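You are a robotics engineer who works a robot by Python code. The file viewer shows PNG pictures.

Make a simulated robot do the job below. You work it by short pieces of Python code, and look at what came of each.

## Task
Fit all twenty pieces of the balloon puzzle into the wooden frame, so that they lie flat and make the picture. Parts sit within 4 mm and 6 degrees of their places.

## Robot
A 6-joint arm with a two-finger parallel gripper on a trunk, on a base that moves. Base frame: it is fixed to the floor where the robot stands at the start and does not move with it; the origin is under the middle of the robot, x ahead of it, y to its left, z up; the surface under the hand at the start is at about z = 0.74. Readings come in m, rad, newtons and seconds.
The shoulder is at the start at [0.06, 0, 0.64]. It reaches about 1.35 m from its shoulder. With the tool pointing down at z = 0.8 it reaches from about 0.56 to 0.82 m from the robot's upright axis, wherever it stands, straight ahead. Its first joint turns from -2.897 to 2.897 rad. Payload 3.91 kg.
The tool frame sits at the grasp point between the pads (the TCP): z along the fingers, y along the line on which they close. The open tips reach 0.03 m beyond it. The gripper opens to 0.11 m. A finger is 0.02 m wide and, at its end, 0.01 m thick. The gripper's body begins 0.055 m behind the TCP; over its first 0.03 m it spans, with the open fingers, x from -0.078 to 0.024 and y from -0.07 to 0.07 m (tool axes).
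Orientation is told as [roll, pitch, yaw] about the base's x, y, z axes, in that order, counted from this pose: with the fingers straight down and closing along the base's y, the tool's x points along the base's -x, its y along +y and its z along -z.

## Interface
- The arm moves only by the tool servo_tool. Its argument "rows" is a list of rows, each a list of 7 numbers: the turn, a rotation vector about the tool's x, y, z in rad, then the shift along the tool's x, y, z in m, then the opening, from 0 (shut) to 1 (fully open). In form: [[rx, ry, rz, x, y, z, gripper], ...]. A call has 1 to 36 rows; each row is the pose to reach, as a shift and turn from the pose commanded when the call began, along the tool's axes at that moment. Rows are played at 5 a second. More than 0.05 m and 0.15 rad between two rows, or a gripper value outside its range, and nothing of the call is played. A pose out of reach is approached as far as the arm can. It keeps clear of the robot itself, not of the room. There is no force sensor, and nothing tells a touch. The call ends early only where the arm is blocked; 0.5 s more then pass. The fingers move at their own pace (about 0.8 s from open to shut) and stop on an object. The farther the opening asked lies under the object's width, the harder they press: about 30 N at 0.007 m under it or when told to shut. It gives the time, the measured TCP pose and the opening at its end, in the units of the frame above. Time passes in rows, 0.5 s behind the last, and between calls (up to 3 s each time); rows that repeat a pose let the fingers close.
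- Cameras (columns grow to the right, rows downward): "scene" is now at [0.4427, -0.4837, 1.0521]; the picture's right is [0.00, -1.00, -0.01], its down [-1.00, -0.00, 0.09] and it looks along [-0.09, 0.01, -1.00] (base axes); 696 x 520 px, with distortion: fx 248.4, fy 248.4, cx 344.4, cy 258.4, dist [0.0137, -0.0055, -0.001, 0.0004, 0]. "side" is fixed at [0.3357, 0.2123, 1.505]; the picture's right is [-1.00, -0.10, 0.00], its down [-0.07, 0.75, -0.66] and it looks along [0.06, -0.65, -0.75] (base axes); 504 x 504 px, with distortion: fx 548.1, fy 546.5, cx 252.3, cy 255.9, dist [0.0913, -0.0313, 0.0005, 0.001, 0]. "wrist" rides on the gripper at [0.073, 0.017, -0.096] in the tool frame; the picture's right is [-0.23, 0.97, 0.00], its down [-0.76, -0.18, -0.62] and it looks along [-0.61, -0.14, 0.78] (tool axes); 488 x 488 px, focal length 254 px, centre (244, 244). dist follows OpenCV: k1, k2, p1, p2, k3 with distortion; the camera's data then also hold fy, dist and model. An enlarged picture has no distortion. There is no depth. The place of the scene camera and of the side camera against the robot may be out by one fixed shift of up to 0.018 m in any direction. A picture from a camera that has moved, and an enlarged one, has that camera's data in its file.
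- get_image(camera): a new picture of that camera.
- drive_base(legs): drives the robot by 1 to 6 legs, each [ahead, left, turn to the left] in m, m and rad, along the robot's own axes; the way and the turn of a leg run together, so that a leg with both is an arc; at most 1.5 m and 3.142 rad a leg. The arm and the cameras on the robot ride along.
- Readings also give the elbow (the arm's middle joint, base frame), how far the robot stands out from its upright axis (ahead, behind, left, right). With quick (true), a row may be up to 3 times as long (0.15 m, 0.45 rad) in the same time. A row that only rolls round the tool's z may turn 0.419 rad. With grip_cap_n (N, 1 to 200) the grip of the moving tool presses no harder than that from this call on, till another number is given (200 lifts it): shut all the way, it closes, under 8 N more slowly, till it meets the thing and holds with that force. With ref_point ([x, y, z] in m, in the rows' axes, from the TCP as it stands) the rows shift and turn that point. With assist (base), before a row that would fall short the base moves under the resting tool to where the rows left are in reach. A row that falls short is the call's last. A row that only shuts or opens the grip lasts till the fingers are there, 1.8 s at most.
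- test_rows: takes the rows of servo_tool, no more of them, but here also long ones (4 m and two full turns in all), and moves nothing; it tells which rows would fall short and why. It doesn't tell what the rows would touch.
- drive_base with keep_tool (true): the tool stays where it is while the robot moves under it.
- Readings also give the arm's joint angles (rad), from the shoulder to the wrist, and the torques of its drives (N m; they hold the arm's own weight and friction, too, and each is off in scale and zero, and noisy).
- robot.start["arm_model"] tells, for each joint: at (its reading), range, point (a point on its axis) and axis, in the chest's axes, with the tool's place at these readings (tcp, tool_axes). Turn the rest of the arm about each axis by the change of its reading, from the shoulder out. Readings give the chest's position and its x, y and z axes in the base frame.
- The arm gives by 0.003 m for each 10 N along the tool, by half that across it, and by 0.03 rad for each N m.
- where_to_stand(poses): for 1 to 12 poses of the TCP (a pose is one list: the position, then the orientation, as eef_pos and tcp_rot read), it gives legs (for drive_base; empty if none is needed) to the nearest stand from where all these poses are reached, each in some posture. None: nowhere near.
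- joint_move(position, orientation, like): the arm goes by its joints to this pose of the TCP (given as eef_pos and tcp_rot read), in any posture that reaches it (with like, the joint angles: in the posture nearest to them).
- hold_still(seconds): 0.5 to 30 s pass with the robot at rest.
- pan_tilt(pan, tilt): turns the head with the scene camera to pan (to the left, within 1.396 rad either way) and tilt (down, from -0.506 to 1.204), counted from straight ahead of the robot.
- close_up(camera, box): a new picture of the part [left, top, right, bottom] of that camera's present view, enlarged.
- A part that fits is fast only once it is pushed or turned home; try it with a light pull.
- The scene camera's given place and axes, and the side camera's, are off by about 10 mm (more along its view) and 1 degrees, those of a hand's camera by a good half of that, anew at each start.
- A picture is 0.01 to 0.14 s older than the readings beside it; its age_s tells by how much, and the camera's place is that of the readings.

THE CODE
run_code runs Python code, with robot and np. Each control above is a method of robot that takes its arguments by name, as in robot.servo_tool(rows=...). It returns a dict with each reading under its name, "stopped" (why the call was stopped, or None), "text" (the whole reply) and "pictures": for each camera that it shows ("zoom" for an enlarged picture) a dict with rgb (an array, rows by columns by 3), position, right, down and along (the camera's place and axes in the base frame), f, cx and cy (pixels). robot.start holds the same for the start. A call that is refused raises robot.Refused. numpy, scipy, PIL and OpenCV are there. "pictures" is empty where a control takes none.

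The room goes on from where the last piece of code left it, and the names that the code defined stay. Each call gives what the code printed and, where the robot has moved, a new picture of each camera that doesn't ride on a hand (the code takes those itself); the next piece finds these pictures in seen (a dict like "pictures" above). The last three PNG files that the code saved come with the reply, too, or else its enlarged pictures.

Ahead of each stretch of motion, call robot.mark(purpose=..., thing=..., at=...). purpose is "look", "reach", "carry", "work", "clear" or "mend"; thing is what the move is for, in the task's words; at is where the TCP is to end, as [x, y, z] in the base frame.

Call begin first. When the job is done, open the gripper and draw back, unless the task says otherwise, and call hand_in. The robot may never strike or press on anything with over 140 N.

Request:
begin()

```text
The code runs in /workdir/runs/start0.
time: 0.0
eef_pos: [0.343, -0.485, 1.0468]
tcp_rot: [0.004, 0.003, 0.002]
opening: 0.11
joint angles: [1.044, -0.061, 0.0, 1.681, 0.0, 1.522, -1.044]
joint torques: [0.68, -20.95, 2.46, -20.92, 0.34, -0.67, -0.16]
elbow: [0.0655, -0.0105, 1.2345]
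robot x, y, heading: [-0.0008, -0.0013, 0.0]
stands out: [0.466, 0.305, 0.305, 0.555]
chest position: [0.0616, 0.0002, 0.6379]
chest axes: [[1.0, 0.0, -0.0018], [0.0, 1.0, 0.0015], [0.0018, -0.0015, 1.0]]
head pan, tilt: [0.009, 0.087]
at 0 s; pictures: scene, side
```

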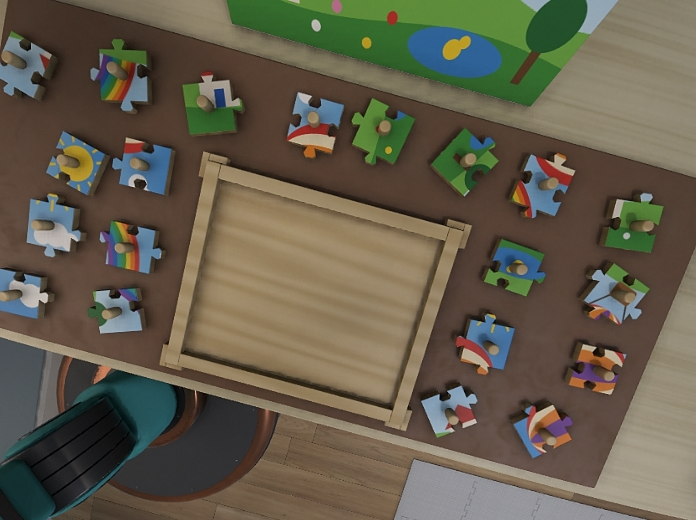

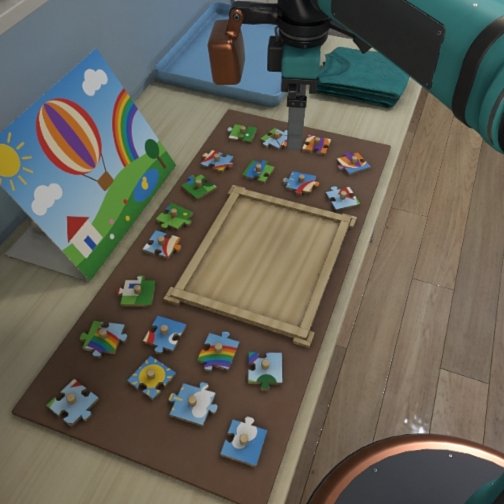

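```python
import numpy as np, cv2
from PIL import Image
def show(d,depth=0):
    for k,v in d.items():
        if isinstance(v,dict):
            print(' '*depth+k+':'); show(v,depth+2)
        elif isinstance(v,np.ndarray) and v.size>30: print(' '*depth+k,v.shape)
        else: print(' '*depth+k,v)
show(robot.start)
w=robot.get_image(camera='wrist'); show(w)
Image.fromarray(w['pictures']['wrist']['rgb']).save('w0.png')
print([x for x in dir(robot) if not x.startswith('_')])
```

```text
stopped None
text time: 0.0
eef_pos: [0.343, -0.485, 1.0468]
tcp_rot: [0.004, 0.003, 0.002]
opening: 0.11
joint angles: [1.044, -0.061, 0.0, 1.681, 0.0, 1.522, -1.044]
joint torques: [0.68, -20.95, 2.46, -20.92, 0.34, -0.67, -0.16]
elbow: [0.0655, -0.0105, 1.2345]
robot x, y, heading: [-0.0008, -0.0013, 0.0]
stands out: [0.466, 0.305, 0.305, 0.555]
chest position: [0.0616, 0.0002, 0.6379]
chest axes: [[1.0, 0.0, -0.0018], [0.0, 1.0, 0.0015], [0.0018, -0.0015, 1.0]]
head pan, tilt: [0.009, 0.087]
time 0.0
eef_pos [0.343, -0.485, 1.0468]
tcp_rot [0.004, 0.003, 0.002]
opening 0.11
joint angles [1.044, -0.061, 0.0, 1.681, 0.0, 1.522, -1.044]
joint torques [0.68, -20.95, 2.46, -20.92, 0.34, -0.67, -0.16]
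elbow [0.0655, -0.0105, 1.2345]
robot x, y, heading [-0.0008, -0.0013, 0.0]
stands out [0.466, 0.305, 0.305, 0.555]
chest position [0.0616, 0.0002, 0.6379]
chest axes [[1.0, 0.0, -0.0018], [0.0, 1.0, 0.0015], [0.0018, -0.0015, 1.0]]
head pan, tilt [0.009, 0.087]
pictures:
  scene:
    position [ 0.4427 -0.4837  1.0521]
    right [ 0.     -0.9999 -0.0105]
    down [-9.962e-01 -9.000e-04  8.760e-02]
    along [-0.0876  0.0105 -0.9961]
    f 248.4
    cx 344.4
    cy 258.4
    fy 248.4
    dist [ 0.0137 -0.0055 -0.001   0.0004  0.    ]
    model radial
    age_s 0.051
    rgb (520, 696, 3)
  wrist:
    position [ 0.2711 -0.4686  1.1449]
    right [2.287e-01 9.735e-01 3.000e-04]
    down [ 0.7618 -0.1791  0.6226]
    along [ 0.6062 -0.1422 -0.7825]
    f 254.2
    cx 244.0
    cy 244.0
    age_s 0.042
    rgb (488, 488, 3)
  side:
    position [0.3357 0.2123 1.505 ]
    right [-0.9951 -0.0987  0.    ]
    down [-0.0745  0.751  -0.656 ]
    along [ 0.0648 -0.6528 -0.7547]
    f 548.1
    cx 252.3
    cy 255.9
    fy 546.5
    dist [ 0.0913 -0.0313  0.0005  0.001   0.    ]
    model radial
    age_s 0.04
    rgb (504, 504, 3)
arm_model:
  at [1.04353, -0.06056, 0.0, 1.68023, 0.00035, 1.52105, -1.04353]
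  range [[-2.86234, 2.86234], [-1.46608, 2.05949], [0.0, 0.0], [0.03491, 2.56563], [-2.86234, 2.86234], [-2.00713, 2.00713], [-3.00197, 3.00197]]
  point [[-0.0009, 0.0008, -0.1494], [-0.0012, 0.001, 0.0006], [-0.0069, 0.0106, 0.1781], [0.0029, -0.0069, 0.5952], [0.0919, -0.16, 0.6332], [0.279, -0.4812, 0.6159], [0.2792, -0.4813, 0.5459]]
  axis [[0.0018, -0.0015, -1.0], [0.8642, 0.5032, 0.0008], [0.0, 0.0, 0.0], [0.8642, 0.5032, 0.0008], [0.5027, -0.8632, -0.0465], [0.8642, 0.5032, 0.0012], [0.0026, -0.0022, -1.0]]
  slides [False, False, False, False, False, False, False]
  tcp [0.2795, -0.4816, 0.4109]
  tool_axes [[-1.0, 0.0, -0.0026], [0.0, 1.0, -0.0022], [0.0026, -0.0022, -1.0]]
stopped None
text taken
taken 
pictures:
  wrist:
    position [ 0.2711 -0.4686  1.1449]
    right [2.287e-01 9.735e-01 3.000e-04]
    down [ 0.7618 -0.1791  0.6226]
    along [ 0.6062 -0.1422 -0.7825]
    f 254.2
    cx 244.0
    cy 244.0
    age_s 0.042
    rgb (488, 488, 3)
['Refused', 'start']
at 0 s; pictures: w0.png
```

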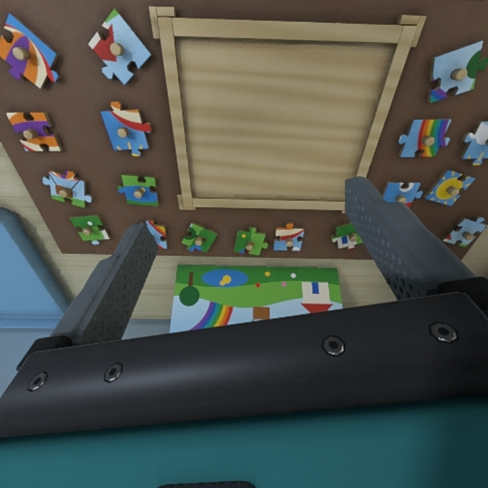

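```python
def cu(cam,box,name=None):
    r=robot.close_up(camera=cam,box=[int(b) for b in box])
    p=r['pictures']['zoom']
    if name: Image.fromarray(p['rgb']).save(name)
    return p
p=cu('side',[0,40,200,290],'a.png'); show(p)
p=cu('side',[180,0,400,200],'b.png'); show(p)
p=cu('scene',[0,0,348,260],'c.png'); show(p)
```

```text
position [0.3357 0.2123 1.505 ]
right [-0.9951 -0.0987  0.    ]
down [-0.0745  0.751  -0.656 ]
along [ 0.0648 -0.6528 -0.7547]
f 1114.1
cx 513.0
cy 434.4
age_s 0.04
rgb (504, 504, 3)
position [0.3357 0.2123 1.505 ]
right [-0.9951 -0.0987  0.    ]
down [-0.0745  0.751  -0.656 ]
along [ 0.0648 -0.6528 -0.7547]
f 1263.6
cx 166.2
cy 581.8
age_s 0.04
rgb (504, 504, 3)
position [ 0.4427 -0.4837  1.0521]
right [ 0.     -0.9999 -0.0105]
down [-9.962e-01 -9.000e-04  8.760e-02]
along [-0.0876  0.0105 -0.9961]
f 490.4
cx 687.6
cy 513.0
age_s 0.051
rgb (517, 696, 3)
at 0 s; pictures: a.png, b.png, c.png
```

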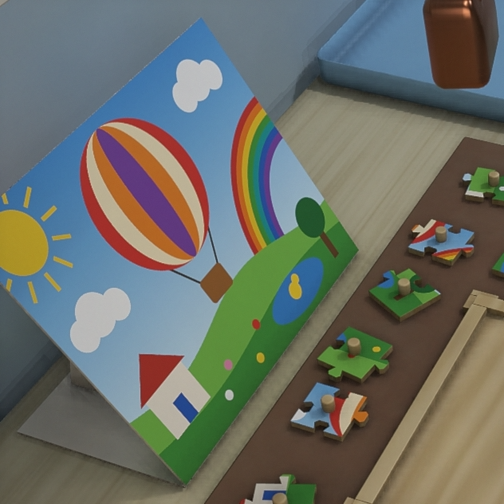

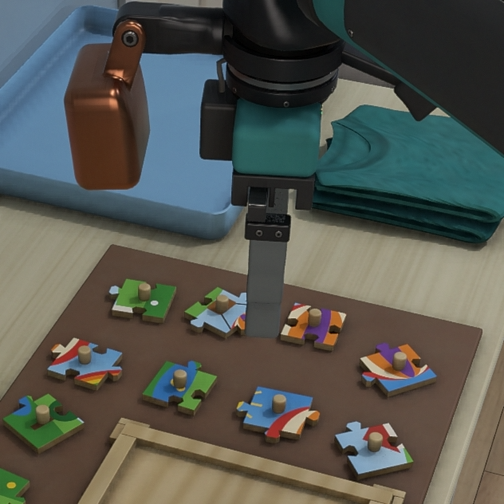

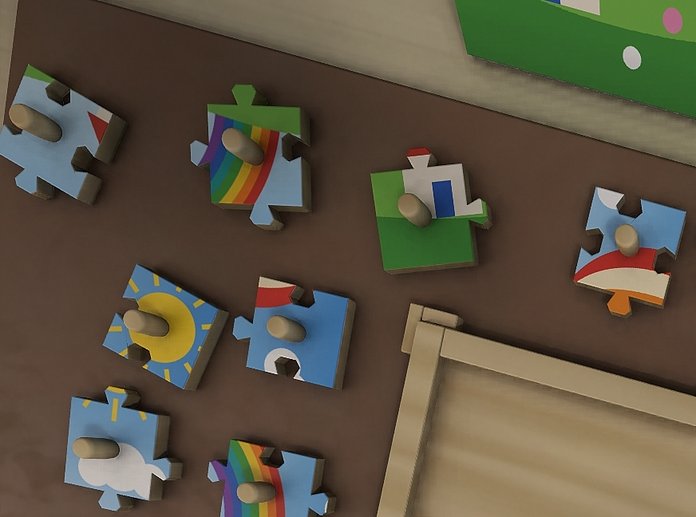

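```python
import pickle, time, os
print(os.getcwd())
def mosaic(cam,n,region=None,scale=None):
    # stitch enlarged tiles into one undistorted pinhole picture
    base=robot.get_image(camera=cam)['pictures'][cam]
    H,W=base['rgb'].shape[:2]
    x0,y0,x1,y1=region or (0,0,W,H)
    tw,th=W/n,H/n
    nx=int(np.ceil((x1-x0)/(tw*0.94))); ny=int(np.ceil((y1-y0)/(th*0.94)))
    tiles=[]
    for j in range(ny):
        for i in range(nx):
            l=x0+(x1-x0-tw)*(i/(nx-1) if nx>1 else .5); t=y0+(y1-y0-th)*(j/(ny-1) if ny>1 else .5)
            l=max(0,l);t=max(0,t)
            tiles.append(cu(cam,[round(l),round(t),min(W,round(l+tw)),min(H,round(t+th))]))
    s=scale or n
    F=base['f']*s; CX=(base['cx']-x0)*s; CY=(base['cy']-y0)*s
    WW,HH=int((x1-x0)*s),int((y1-y0)*s)
    acc=np.zeros((HH,WW,3),np.float32); wt=np.zeros((HH,WW),np.float32)
    for p in tiles:
        k=F/p['f']; M=np.array([[k,0,CX-k*p['cx']],[0,k,CY-k*p['cy']]])
        h,w=p['rgb'].shape[:2]
        yy,xx=np.mgrid[:h,:w]; ww=(np.minimum(np.minimum(xx,w-1-xx),np.minimum(yy,h-1-yy)).clip(0,20)/20).astype(np.float32)
        a=cv2.warpAffine(ww,M,(WW,HH)); acc+=cv2.warpAffine(p['rgb'].astype(np.float32),M,(WW,HH),flags=cv2.INTER_CUBIC)*a[...,None]; wt+=a
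    out={k:base[k] for k in ['position','right','down','along']}
    out.update(rgb=(acc/np.maximum(wt,1e-6)[...,None]).clip(0,255).astype(np.uint8),f=F,cx=CX,cy=CY,tiles=tiles)
    return out
t=time.time()
S0=mosaic('scene',5); print(time.time()-t)
Image.fromarray(S0['rgb']).save('S0.png')
for p in S0['tiles'][:8]: print(p['f'],p['cx'],p['cy'],p['rgb'].shape,p['position'],p['along'])
```

```text
/workdir/runs/start0
74.09218263626099
1199.0 1678.4 1254.4 (517, 696, 3) [ 0.4427 -0.4837  1.0521] [-0.0876  0.0105 -0.9961]
1240.7 1158.4 1279.4 (517, 696, 3) [ 0.4427 -0.4837  1.0521] [-0.0876  0.0105 -0.9961]
1251.9 607.9 1288.2 (517, 696, 3) [ 0.4427 -0.4837  1.0521] [-0.0876  0.0105 -0.9961]
1253.4 52.3 1289.1 (517, 696, 3) [ 0.4427 -0.4837  1.0521] [-0.0876  0.0105 -0.9961]
1243.5 -497.7 1280.4 (517, 696, 3) [ 0.4427 -0.4837  1.0521] [-0.0876  0.0105 -0.9961]
1199.0 -1013.8 1253.2 (517, 696, 3) [ 0.4427 -0.4837  1.0521] [-0.0876  0.0105 -0.9961]
1230.5 1704.7 865.3 (517, 696, 3) [ 0.4427 -0.4837  1.0521] [-0.0876  0.0105 -0.9961]
1243.5 1160.0 870.7 (517, 696, 3) [ 0.4427 -0.4837  1.0521] [-0.0876  0.0105 -0.9961]
at 0 s; pictures: 040_zoom.png, 041_zoom.png, 042_zoom.png
```

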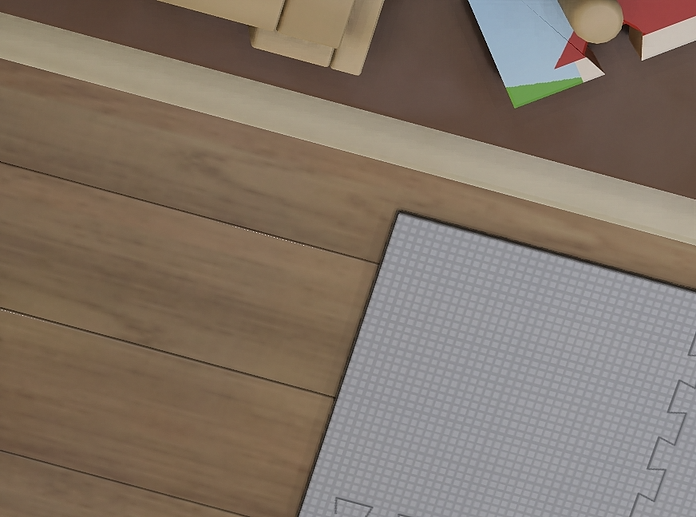

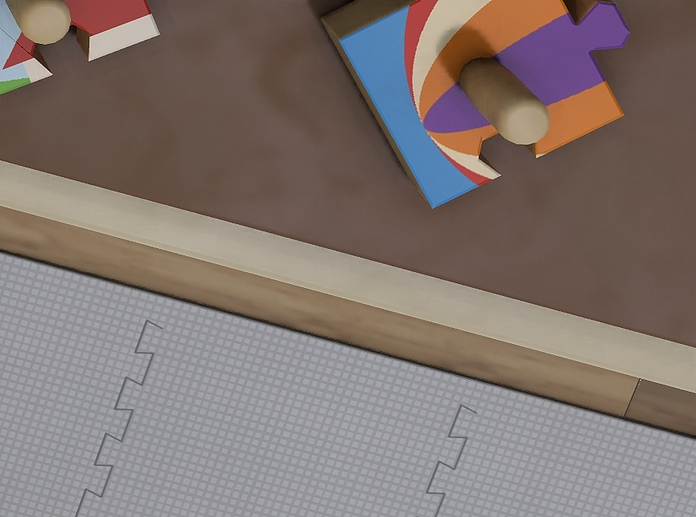

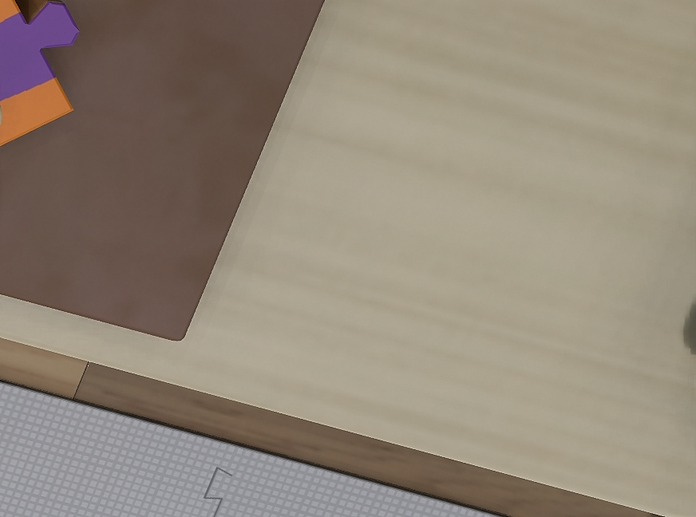

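View /workdir/runs/start0/S0.png

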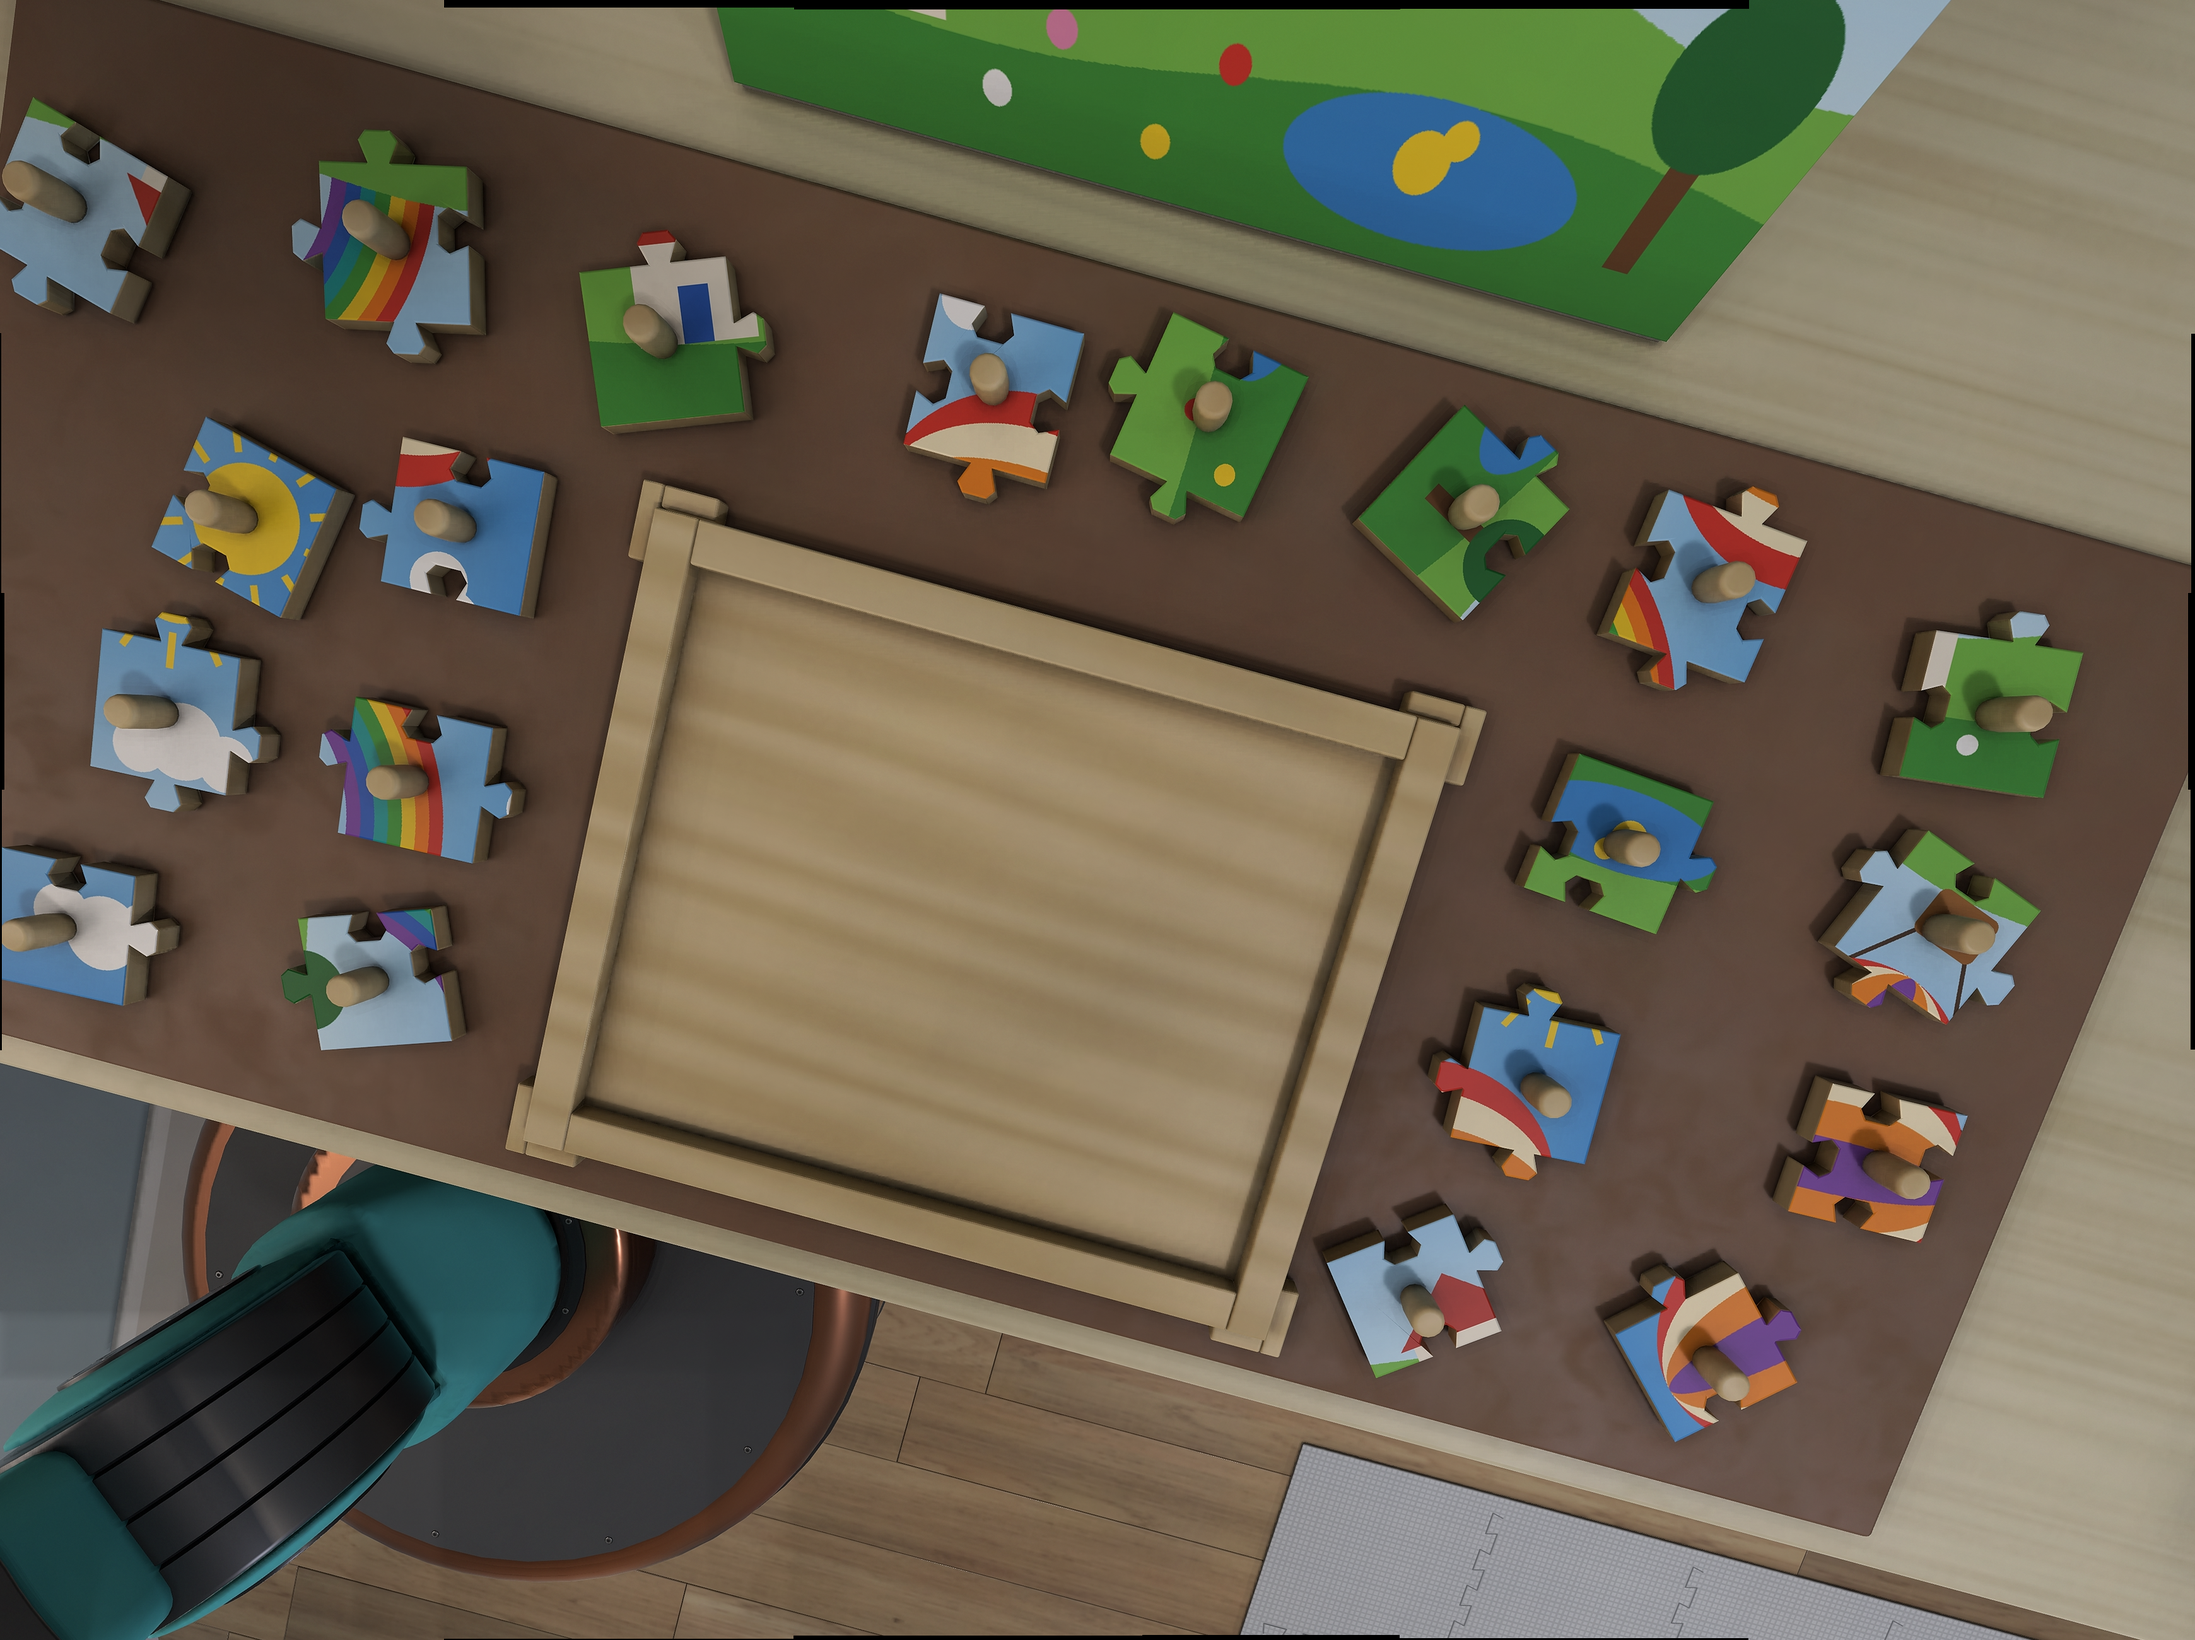

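```python
W0=mosaic('wrist',5,region=(0,0,488,340))
D0=mosaic('side',5,region=(0,30,400,504))
pickle.dump((S0,W0,D0),open('m0.pkl','wb'))
Image.fromarray(W0['rgb']).save('W0.png');Image.fromarray(D0['rgb']).save('D0.png')
print(os.listdir('.')[:10])
```

```text
['now.json', '.link', 'm0.pkl', '.new', 'D0.png', 'a.png', '.mark', 'c.png', '.shown', 'printed.txt']
at 0 s; pictures: none, as the robot has not moved
```

View /workdir/runs/start0/W0.png

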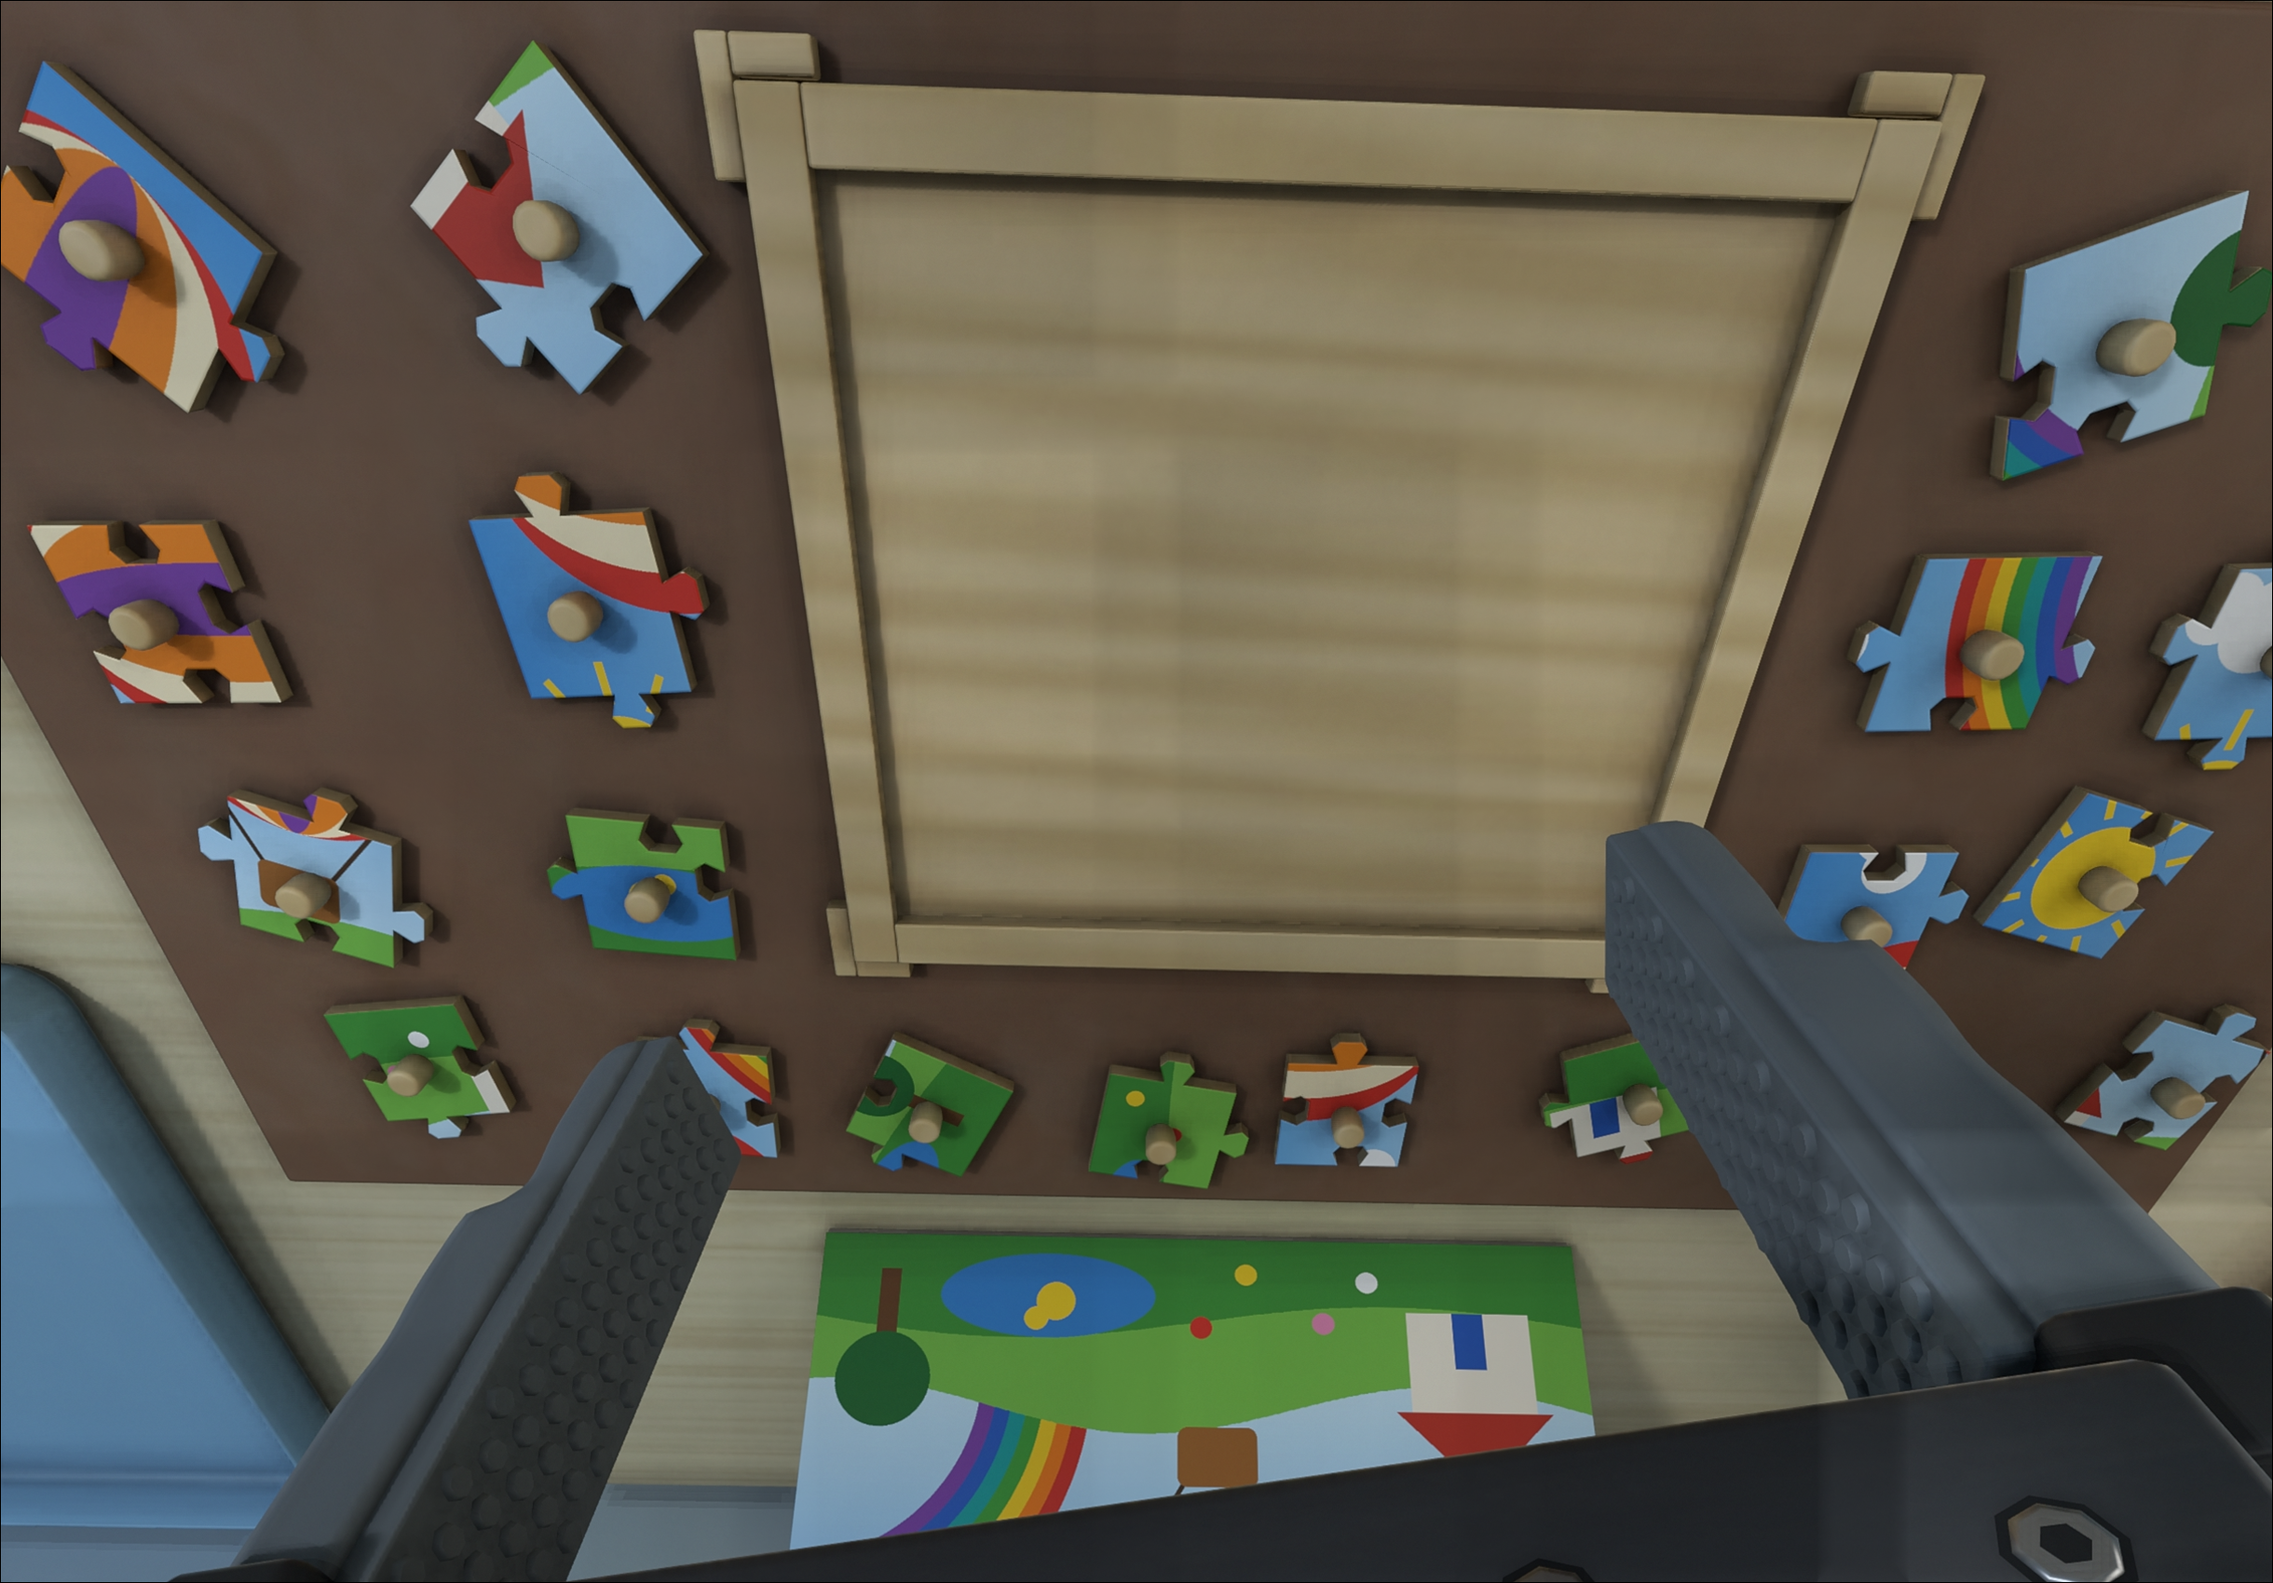

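View /workdir/runs/start0/D0.png

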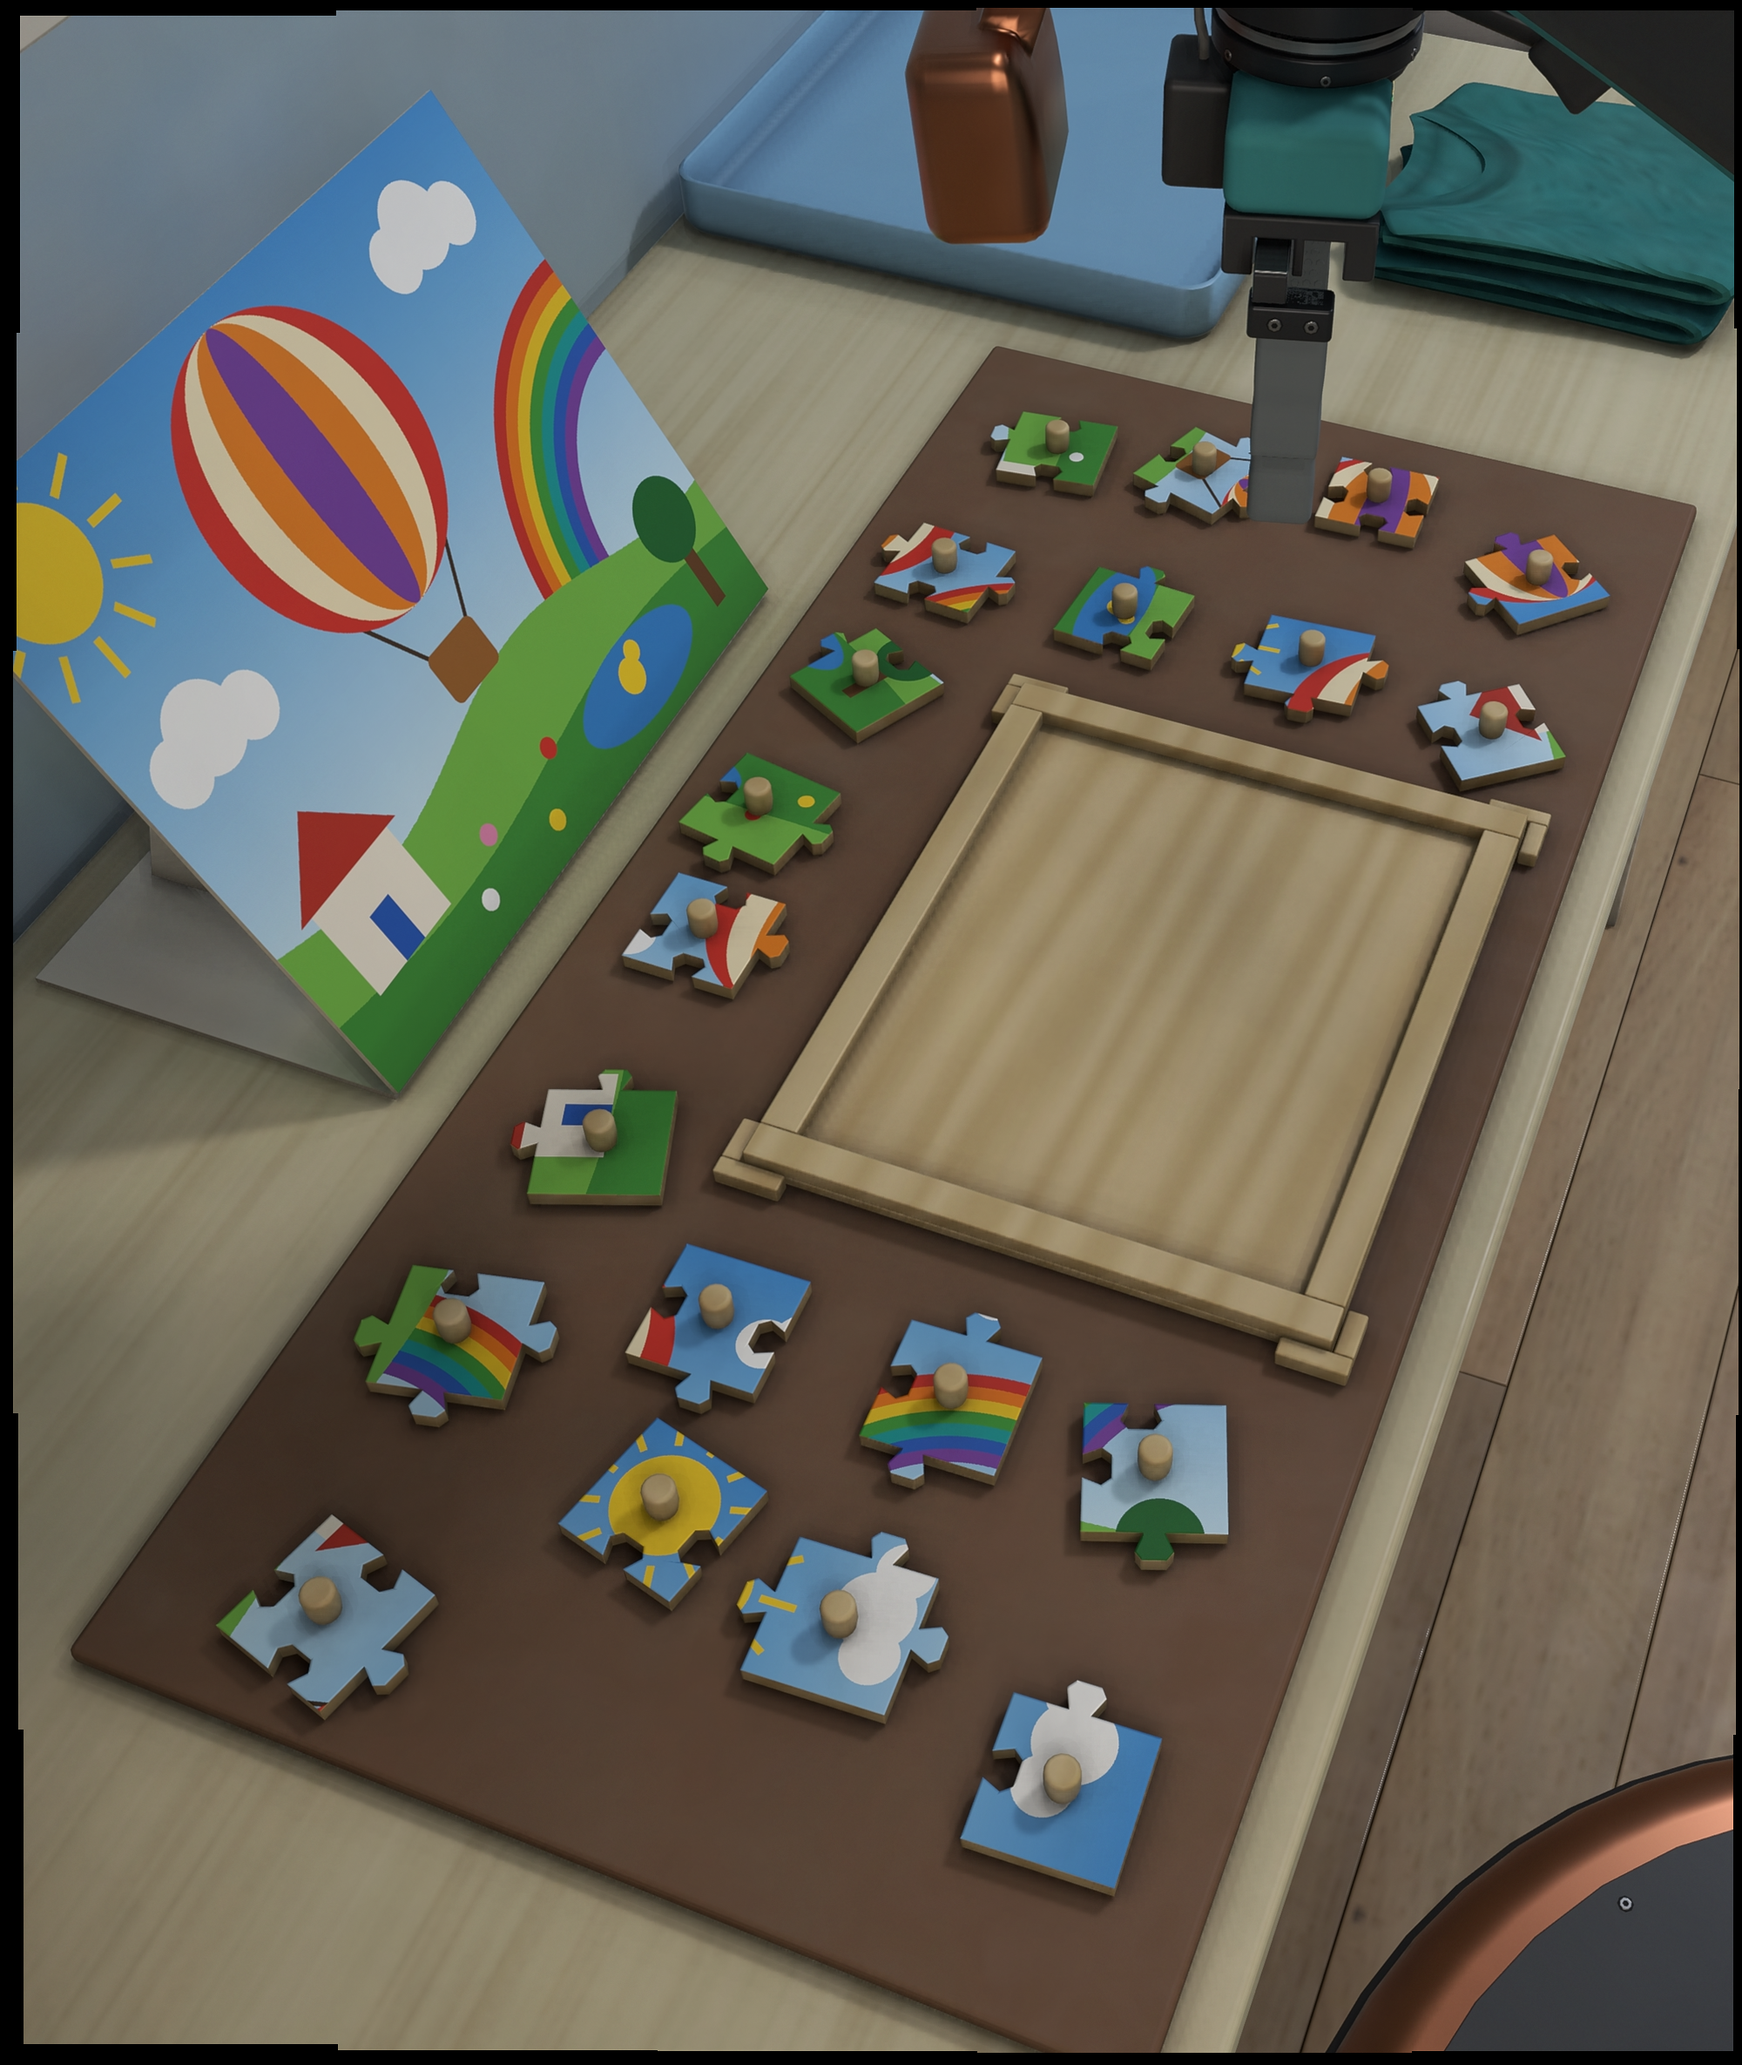

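```python
from scipy.spatial.transform import Rotation as Rot
from scipy.optimize import least_squares
def camR(p):
    R=np.array([p['right'],p['down'],p['along']],float).T
    u,s,vt=np.linalg.svd(R); return u@vt
def proj(p,X):
    X=np.asarray(X,float); d=(X-np.asarray(p['position']))@camR(p)
    return np.stack([p['cx']+p['f']*d[...,0]/d[...,2],p['cy']+p['f']*d[...,1]/d[...,2]],-1)
def ray(p,uv):
    uv=np.asarray(uv,float)
    d=np.stack([(uv[...,0]-p['cx'])/p['f'],(uv[...,1]-p['cy'])/p['f'],np.ones(uv.shape[:-1])],-1)@camR(p).T
    return d/np.linalg.norm(d,axis=-1,keepdims=True)
def onz(p,uv,z):
    d=ray(p,uv); c=np.asarray(p['position']); return c+d*((z-c[2])/d[...,2])[...,None]
def tri(obs):
    A=np.zeros((3,3));b=np.zeros(3)
    for p,uv in obs:
        d=ray(p,uv);M=np.eye(3)-np.outer(d,d);A+=M;b+=M@np.asarray(p['position'])
    X=np.linalg.solve(A,b); return X
class Grid:
    # top view: image up = direction ang (from +x), image right = ang-90deg
    def __init__(s,c,ang,w,h,res):
        s.c=np.array(c[:2],float);s.res=res;s.W=int(round(w/res));s.H=int(round(h/res))
        s.up=np.array([np.cos(ang),np.sin(ang)]);s.rt=np.array([np.sin(ang),-np.cos(ang)])
    def xy(s,uv):
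        uv=np.asarray(uv,float); return s.c+((uv[...,0]-s.W/2)*s.res)[...,None]*s.rt-((uv[...,1]-s.H/2)*s.res)[...,None]*s.up
    def uv(s,xy):
        d=np.asarray(xy,float)[...,:2]-s.c; return np.stack([d@s.rt/s.res+s.W/2,-d@s.up/s.res+s.H/2],-1)
    def warp(s,p,z):
        cs=np.array([[0,0],[s.W,0],[s.W,s.H],[0,s.H]],float)*0.2+np.array([s.W,s.H])*0.4
        X=np.c_[s.xy(cs),np.full(4,z)]
        Hm=cv2.getPerspectiveTransform(cs.astype(np.float32),proj(p,X).astype(np.float32))
        return cv2.warpPerspective(p['rgb'],Hm,(s.W,s.H),flags=cv2.INTER_LINEAR|cv2.WARP_INVERSE_MAP)
ks=3480/2212;kw=2440/2296;kd=2000/1764
pts={'FLi':((703,568),None,(808,1148)),'FRi':((1413,766),(906,934),(1052,733)),'NRi':((1245,1301),(820,168),(1490,858)),'NLi':((577,1121),(1872,204),(1320,1310))}
for k,(a,b,c) in pts.items():
    o=[(S0,np.array(a)*ks),(D0,np.array(c)*kd)]+([(W0,np.array(b)*kw)] if b else [])
    print(k,tri(o).round(4),[onz(p,uv,0.755).round(4)[:2] for p,uv in o], tri([o[0],o[-1]]).round(4))
```

```text
FLi [ 0.5084 -0.3402  0.7636] [array([ 0.5103, -0.336 ]), array([ 0.5105, -0.3467])] [ 0.5084 -0.3402  0.7636]
FRi [ 0.4439 -0.5958  0.7605] [array([ 0.4374, -0.5997]), array([ 0.4431, -0.5913]), array([ 0.4558, -0.6025])] [ 0.4382 -0.5879  0.791 ]
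NRi [ 0.2422 -0.5387  0.7615] [array([ 0.2248, -0.5405]), array([ 0.2454, -0.5314]), array([ 0.2468, -0.5477])] [ 0.249  -0.5375  0.7887]
NLi [ 0.3092 -0.2881  0.7655] [array([ 0.2979, -0.2768]), array([ 0.3087, -0.2912]), array([ 0.315 , -0.2885])] [ 0.3124 -0.3002  0.7852]
at 0 s; pictures: none, as the robot has not moved
```

```python
ANG=np.radians(-15.7)
G=Grid((0.39,-0.43),ANG,0.86,0.42,0.0004)
ims={k:G.warp(p,0.755) for k,p in dict(S=S0,W=W0,D=D0).items()}
sift=cv2.SIFT_create(contrastThreshold=0.02)
def feats(im):
    g=cv2.cvtColor(im,cv2.COLOR_RGB2GRAY); g=cv2.createCLAHE(2.0,(4,4)).apply(g)
    return sift.detectAndCompute(g,None)
F={k:feats(v) for k,v in ims.items()}
def match(a,b,maxd=120):
    m=cv2.BFMatcher().knnMatch(F[a][1],F[b][1],k=2)
    pa=[];pb=[]
    for x,y in m:
        A=np.array(F[a][0][x.queryIdx].pt);B=np.array(F[b][0][x.trainIdx].pt)
        if x.distance<0.8*y.distance and np.linalg.norm(A-B)<maxd: pa.append(A);pb.append(B)
    pa=np.array(pa);pb=np.array(pb)
    H,inl=cv2.findHomography(pa,pb,cv2.RANSAC,1.0); inl=inl[:,0]>0
    print(a,b,len(pa),inl.sum(),np.abs(cv2.perspectiveTransform(pa[inl][None],H)[0]-pb[inl]).mean())
    return pa[inl],pb[inl],H
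MM={k:match(*k) for k in ['SW','SD','WD']}
Image.fromarray(ims['S']).save('o.png')
```

```text
S W 291 140 0.31078196920095735
S D 270 93 0.3055235778808111
W D 307 158 0.29319359350187496
at 0 s; pictures: none, as the robot has not moved
```

```python
def adj(p,x):
    q=dict(p); R=Rot.from_rotvec(x[:3]).as_matrix()@camR(p)
    q['position']=np.asarray(p['position'])+x[3:6]; q['right'],q['down'],q['along']=R.T; return q
C0=dict(S=S0,W=W0,D=D0)
OBS={}
for k,(pa,pb,H) in MM.items():
    OBS[k]=[proj(C0[c],np.c_[G.xy(pp),np.full(len(pp),0.755)]) for c,pp in zip(k,(pa,pb))]
def res(x):
    C={k:adj(C0[k],x[6*i:6*i+6]) for i,k in enumerate('SWD')}
    r=[]
    for k,(a,b) in OBS.items():
        r.append(((onz(C[k[0]],a,x[18])-onz(C[k[1]],b,x[18]))[:,:2]/0.0002).ravel())
    r.append(x[:3]/0.012);r.append(x[3:6]/0.012);r.append(x[6:9]/0.007);r.append(x[9:12]/0.004);r.append(x[12:15]/0.012);r.append(x[15:18]/0.012)
    r.append([(x[18]-0.752)/0.01])
    return np.concatenate(r)
x0=np.zeros(19);x0[18]=0.755
s=least_squares(res,x0,loss='soft_l1',x_scale=0.01);print(s.x.round(4),np.abs(s.fun[:-19]).mean())
C1={k:adj(C0[k],s.x[6*i:6*i+6]) for i,k in enumerate('SWD')};ZP=s.x[18]
for k,(a,b,c) in pts.items():
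    o=[(C1['S'],np.array(a)*ks),(C1['D'],np.array(c)*kd)]+([(C1['W'],np.array(b)*kw)] if b else [])
    print(k,tri(o).round(4))
# knob tops
kn={'A':((25,183),(322,1610)),'B':((365,219),(456,1328)),'C':((648,326),(606,1135)),'D':((996,374),(710,921)),'E':((1224,403),(767,797)),'F':((1493,507),(876,669)),'G':((1750,584),(956,554)),'H':((2050,719),(1071,433)),'I':((205,512),(667,1506)),'J':((435,522),(725,1313)),'K':((123,716),(849,1625)),'L':((387,789),(963,1393)),'M':((18,941),(1076,1791)),'N':((347,997),(1170,1466)),'O':((1654,856),(1139,599)),'P':((1992,943),(1220,456)),'Q':((1565,1109),(1329,647)),'R':((1927,1191),(1397,482)),'S':((1438,1329),(1512,719)),'T':((1745,1395),(1560,565))}
KN={}
for k,(a,c) in kn.items():
    KN[k]=tri([(C1['S'],np.array(a)*ks),(C1['D'],np.array(c)*kd)]); print(k,KN[k].round(4),np.hypot(KN[k][0]-0.06,KN[k][1]).round(3))
```

```text
[ 9.400e-03  8.700e-03  5.200e-03 -9.340e-02  5.600e-03  5.070e-02
 -7.000e-04  3.200e-03 -5.000e-03  3.400e-03  8.000e-04 -1.700e-03
 -1.000e-04  5.300e-03  4.500e-03 -3.230e-02 -4.044e-01 -2.115e-01
  9.869e-01] 0.23875897363609924
FLi [ 0.3741 -0.4195  0.9877]
FRi [ 0.3472 -0.5219  0.9863]
NRi [ 0.2644 -0.4992  0.9862]
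NLi [ 0.2917 -0.3968  0.9887]
A [ 0.4236 -0.332   0.992 ] 0.492
B [ 0.4185 -0.378   0.992 ] 0.521
C [ 0.405  -0.4155  0.9919] 0.54
D [ 0.3986 -0.4624  0.9919] 0.573
E [ 0.3949 -0.493   0.9919] 0.596
F [ 0.3816 -0.5298  0.991 ] 0.62
G [ 0.3715 -0.5649  0.9911] 0.645
H [ 0.3535 -0.6076  0.9904] 0.675
I [ 0.3808 -0.3523  0.9922] 0.476
J [ 0.3795 -0.3846  0.9922] 0.5
K [ 0.3526 -0.3373  0.9921] 0.447
L [ 0.3425 -0.3748  0.9921] 0.469
M [ 0.3196 -0.3176  0.9921] 0.41
N [ 0.3117 -0.3661  0.992 ] 0.444
O [ 0.3342 -0.5541  0.992 ] 0.618
P [ 0.3221 -0.6029  0.9907] 0.657
Q [ 0.2972 -0.5442  0.9919] 0.594
R [ 0.2857 -0.5967  0.9919] 0.638
S [ 0.2629 -0.5276  0.9921] 0.565
T [ 0.2533 -0.5734  0.9919] 0.605
at 0 s; pictures: none, as the robot has not moved
```

```python
def res(x):
    C={k:adj(C0[k],x[6*i:6*i+6]) for i,k in enumerate('SWD')}
    r=[]
    for k,(a,b) in OBS.items():
        r.append(((proj(C[k[1]],onz(C[k[0]],a,x[18]))-b)/1.0).ravel())
    r.append(x[:3]/0.012);r.append(x[3:6]/0.012);r.append(x[6:9]/0.007);r.append(x[9:12]/0.004);r.append(x[12:15]/0.012);r.append(x[15:18]/0.012)
    r.append([(x[18]-0.752)/0.01])
    return np.concatenate(r)
s=least_squares(res,x0,loss='soft_l1',x_scale=0.01);print(s.x.round(4),np.abs(s.fun[:-19]).mean())
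C1={k:adj(C0[k],s.x[6*i:6*i+6]) for i,k in enumerate('SWD')};ZP=s.x[18]
for k,(a,b,c) in pts.items():
    o=[(C1['S'],np.array(a)*ks),(C1['D'],np.array(c)*kd)]+([(C1['W'],np.array(b)*kw)] if b else [])
    print(k,tri(o).round(4))
for k,(a,c) in kn.items():
    KN[k]=tri([(C1['S'],np.array(a)*ks),(C1['D'],np.array(c)*kd)]); print(k,KN[k].round(4),np.hypot(KN[k][0]-0.06,KN[k][1]).round(3))
print('mat',tri([(C1['S'],np.array((1885,1548))*ks),(C1['D'],np.array((1717,513))*kd)]))
print('cardBL',tri([(C1['S'],np.array((741,82))*ks),(C1['D'],np.array((402,1105))*kd)]))
print('cardBR',tri([(C1['S'],np.array((1679,344))*ks),(C1['D'],np.array((777,596))*kd)]))
print('cardR hill',tri([(C1['S'],np.array((1867,117))*ks),(C1['D'],np.array((703,487))*kd)]))
```

```text
[ 9.300e-03  8.700e-03  7.200e-03  1.100e-02 -8.700e-03 -7.500e-03
 -7.000e-04  3.200e-03 -3.100e-03 -1.400e-03  1.100e-03 -1.100e-03
 -0.000e+00  5.300e-03  6.500e-03  3.700e-03 -2.400e-03  8.200e-03
  7.599e-01] 0.3039192895454957
FLi [ 0.5143 -0.3484  0.7619]
FRi [ 0.4486 -0.6001  0.7583]
NRi [ 0.2451 -0.5448  0.7581]
NLi [ 0.3117 -0.2931  0.7643]
A [ 0.6356 -0.1331  0.7724] 0.591
B [ 0.6233 -0.2462  0.7723] 0.615
C [ 0.5903 -0.3384  0.7721] 0.629
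D [ 0.5748 -0.4536  0.772 ] 0.686
E [ 0.5657 -0.5287  0.772 ] 0.732
F [ 0.5332 -0.6192  0.77  ] 0.779
G [ 0.5086 -0.7055  0.7702] 0.836
H [ 0.4647 -0.8107  0.7685] 0.906
I [ 0.5305 -0.1832  0.7727] 0.505
J [ 0.5273 -0.2626  0.7727] 0.536
K [ 0.4611 -0.1465  0.7726] 0.427
L [ 0.4364 -0.2387  0.7726] 0.446
M [ 0.38   -0.0984  0.7725] 0.335
N [ 0.3608 -0.2175  0.7722] 0.371
O [ 0.417  -0.6793  0.7723] 0.767
P [ 0.3874 -0.7993  0.7692] 0.864
Q [ 0.3259 -0.6552  0.772 ] 0.707
R [ 0.2979 -0.784   0.772 ] 0.819
S [ 0.2416 -0.6144  0.7725] 0.641
T [ 0.2182 -0.7272  0.7722] 0.744
mat [ 0.13443193 -0.80660158  0.75001592]
cardBL [ 0.68306848 -0.36165439  0.74847581]
cardBR [ 0.5957199  -0.69140381  0.74766435]
cardR hill [ 0.62737364 -0.69936766  0.80480907]
at 0 s; pictures: none, as the robot has not moved
```

```python
R0=np.diag([-1.,1,-1])
def Rtool(rpy): return Rot.from_euler('xyz',rpy).as_matrix()@R0
def Ryaw(y): return Rtool([0,0,y])
def rowto(p0,Ra,p,Rb,g):
    return list(Rot.from_matrix(Ra.T@Rb).as_rotvec())+list(Ra.T@(np.asarray(p)-p0))+[g]
p0=np.array([0.343,-0.485,1.0468]);Ra=Ryaw(0)
for r in [0.28,0.33,0.38,0.43,0.48,0.53,0.76,0.82,0.88,0.94,1.0]:
    a=np.radians(-60);p=[0.06+r*np.cos(a),r*np.sin(a),0.785]
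    o=robot.test_rows(rows=[rowto(p0,Ra,p,Ra,1)]);print(r,o['text'])
for k in 'MNKH':
    p=KN[k].copy();p[2]=0.785
    o=robot.test_rows(rows=[rowto(p0,Ra,p,Ra,1)]);print(k,o['text'])
print(o.keys())
```

```text
0.28 every row is in reach
0.33 every row is in reach
0.38 every row is in reach
0.43 every row is in reach
0.48 every row is in reach
0.53 every row is in reach
0.76 every row is in reach
0.82 every row is in reach
0.88 every row is in reach
0.94 every row is in reach
1.0 every row is in reach
M every row is in reach
N every row is in reach
K every row is in reach
H every row is in reach
dict_keys(['stopped', 'text', 'every row is in reach', 'pictures'])
at 0 s; pictures: scene, side
```

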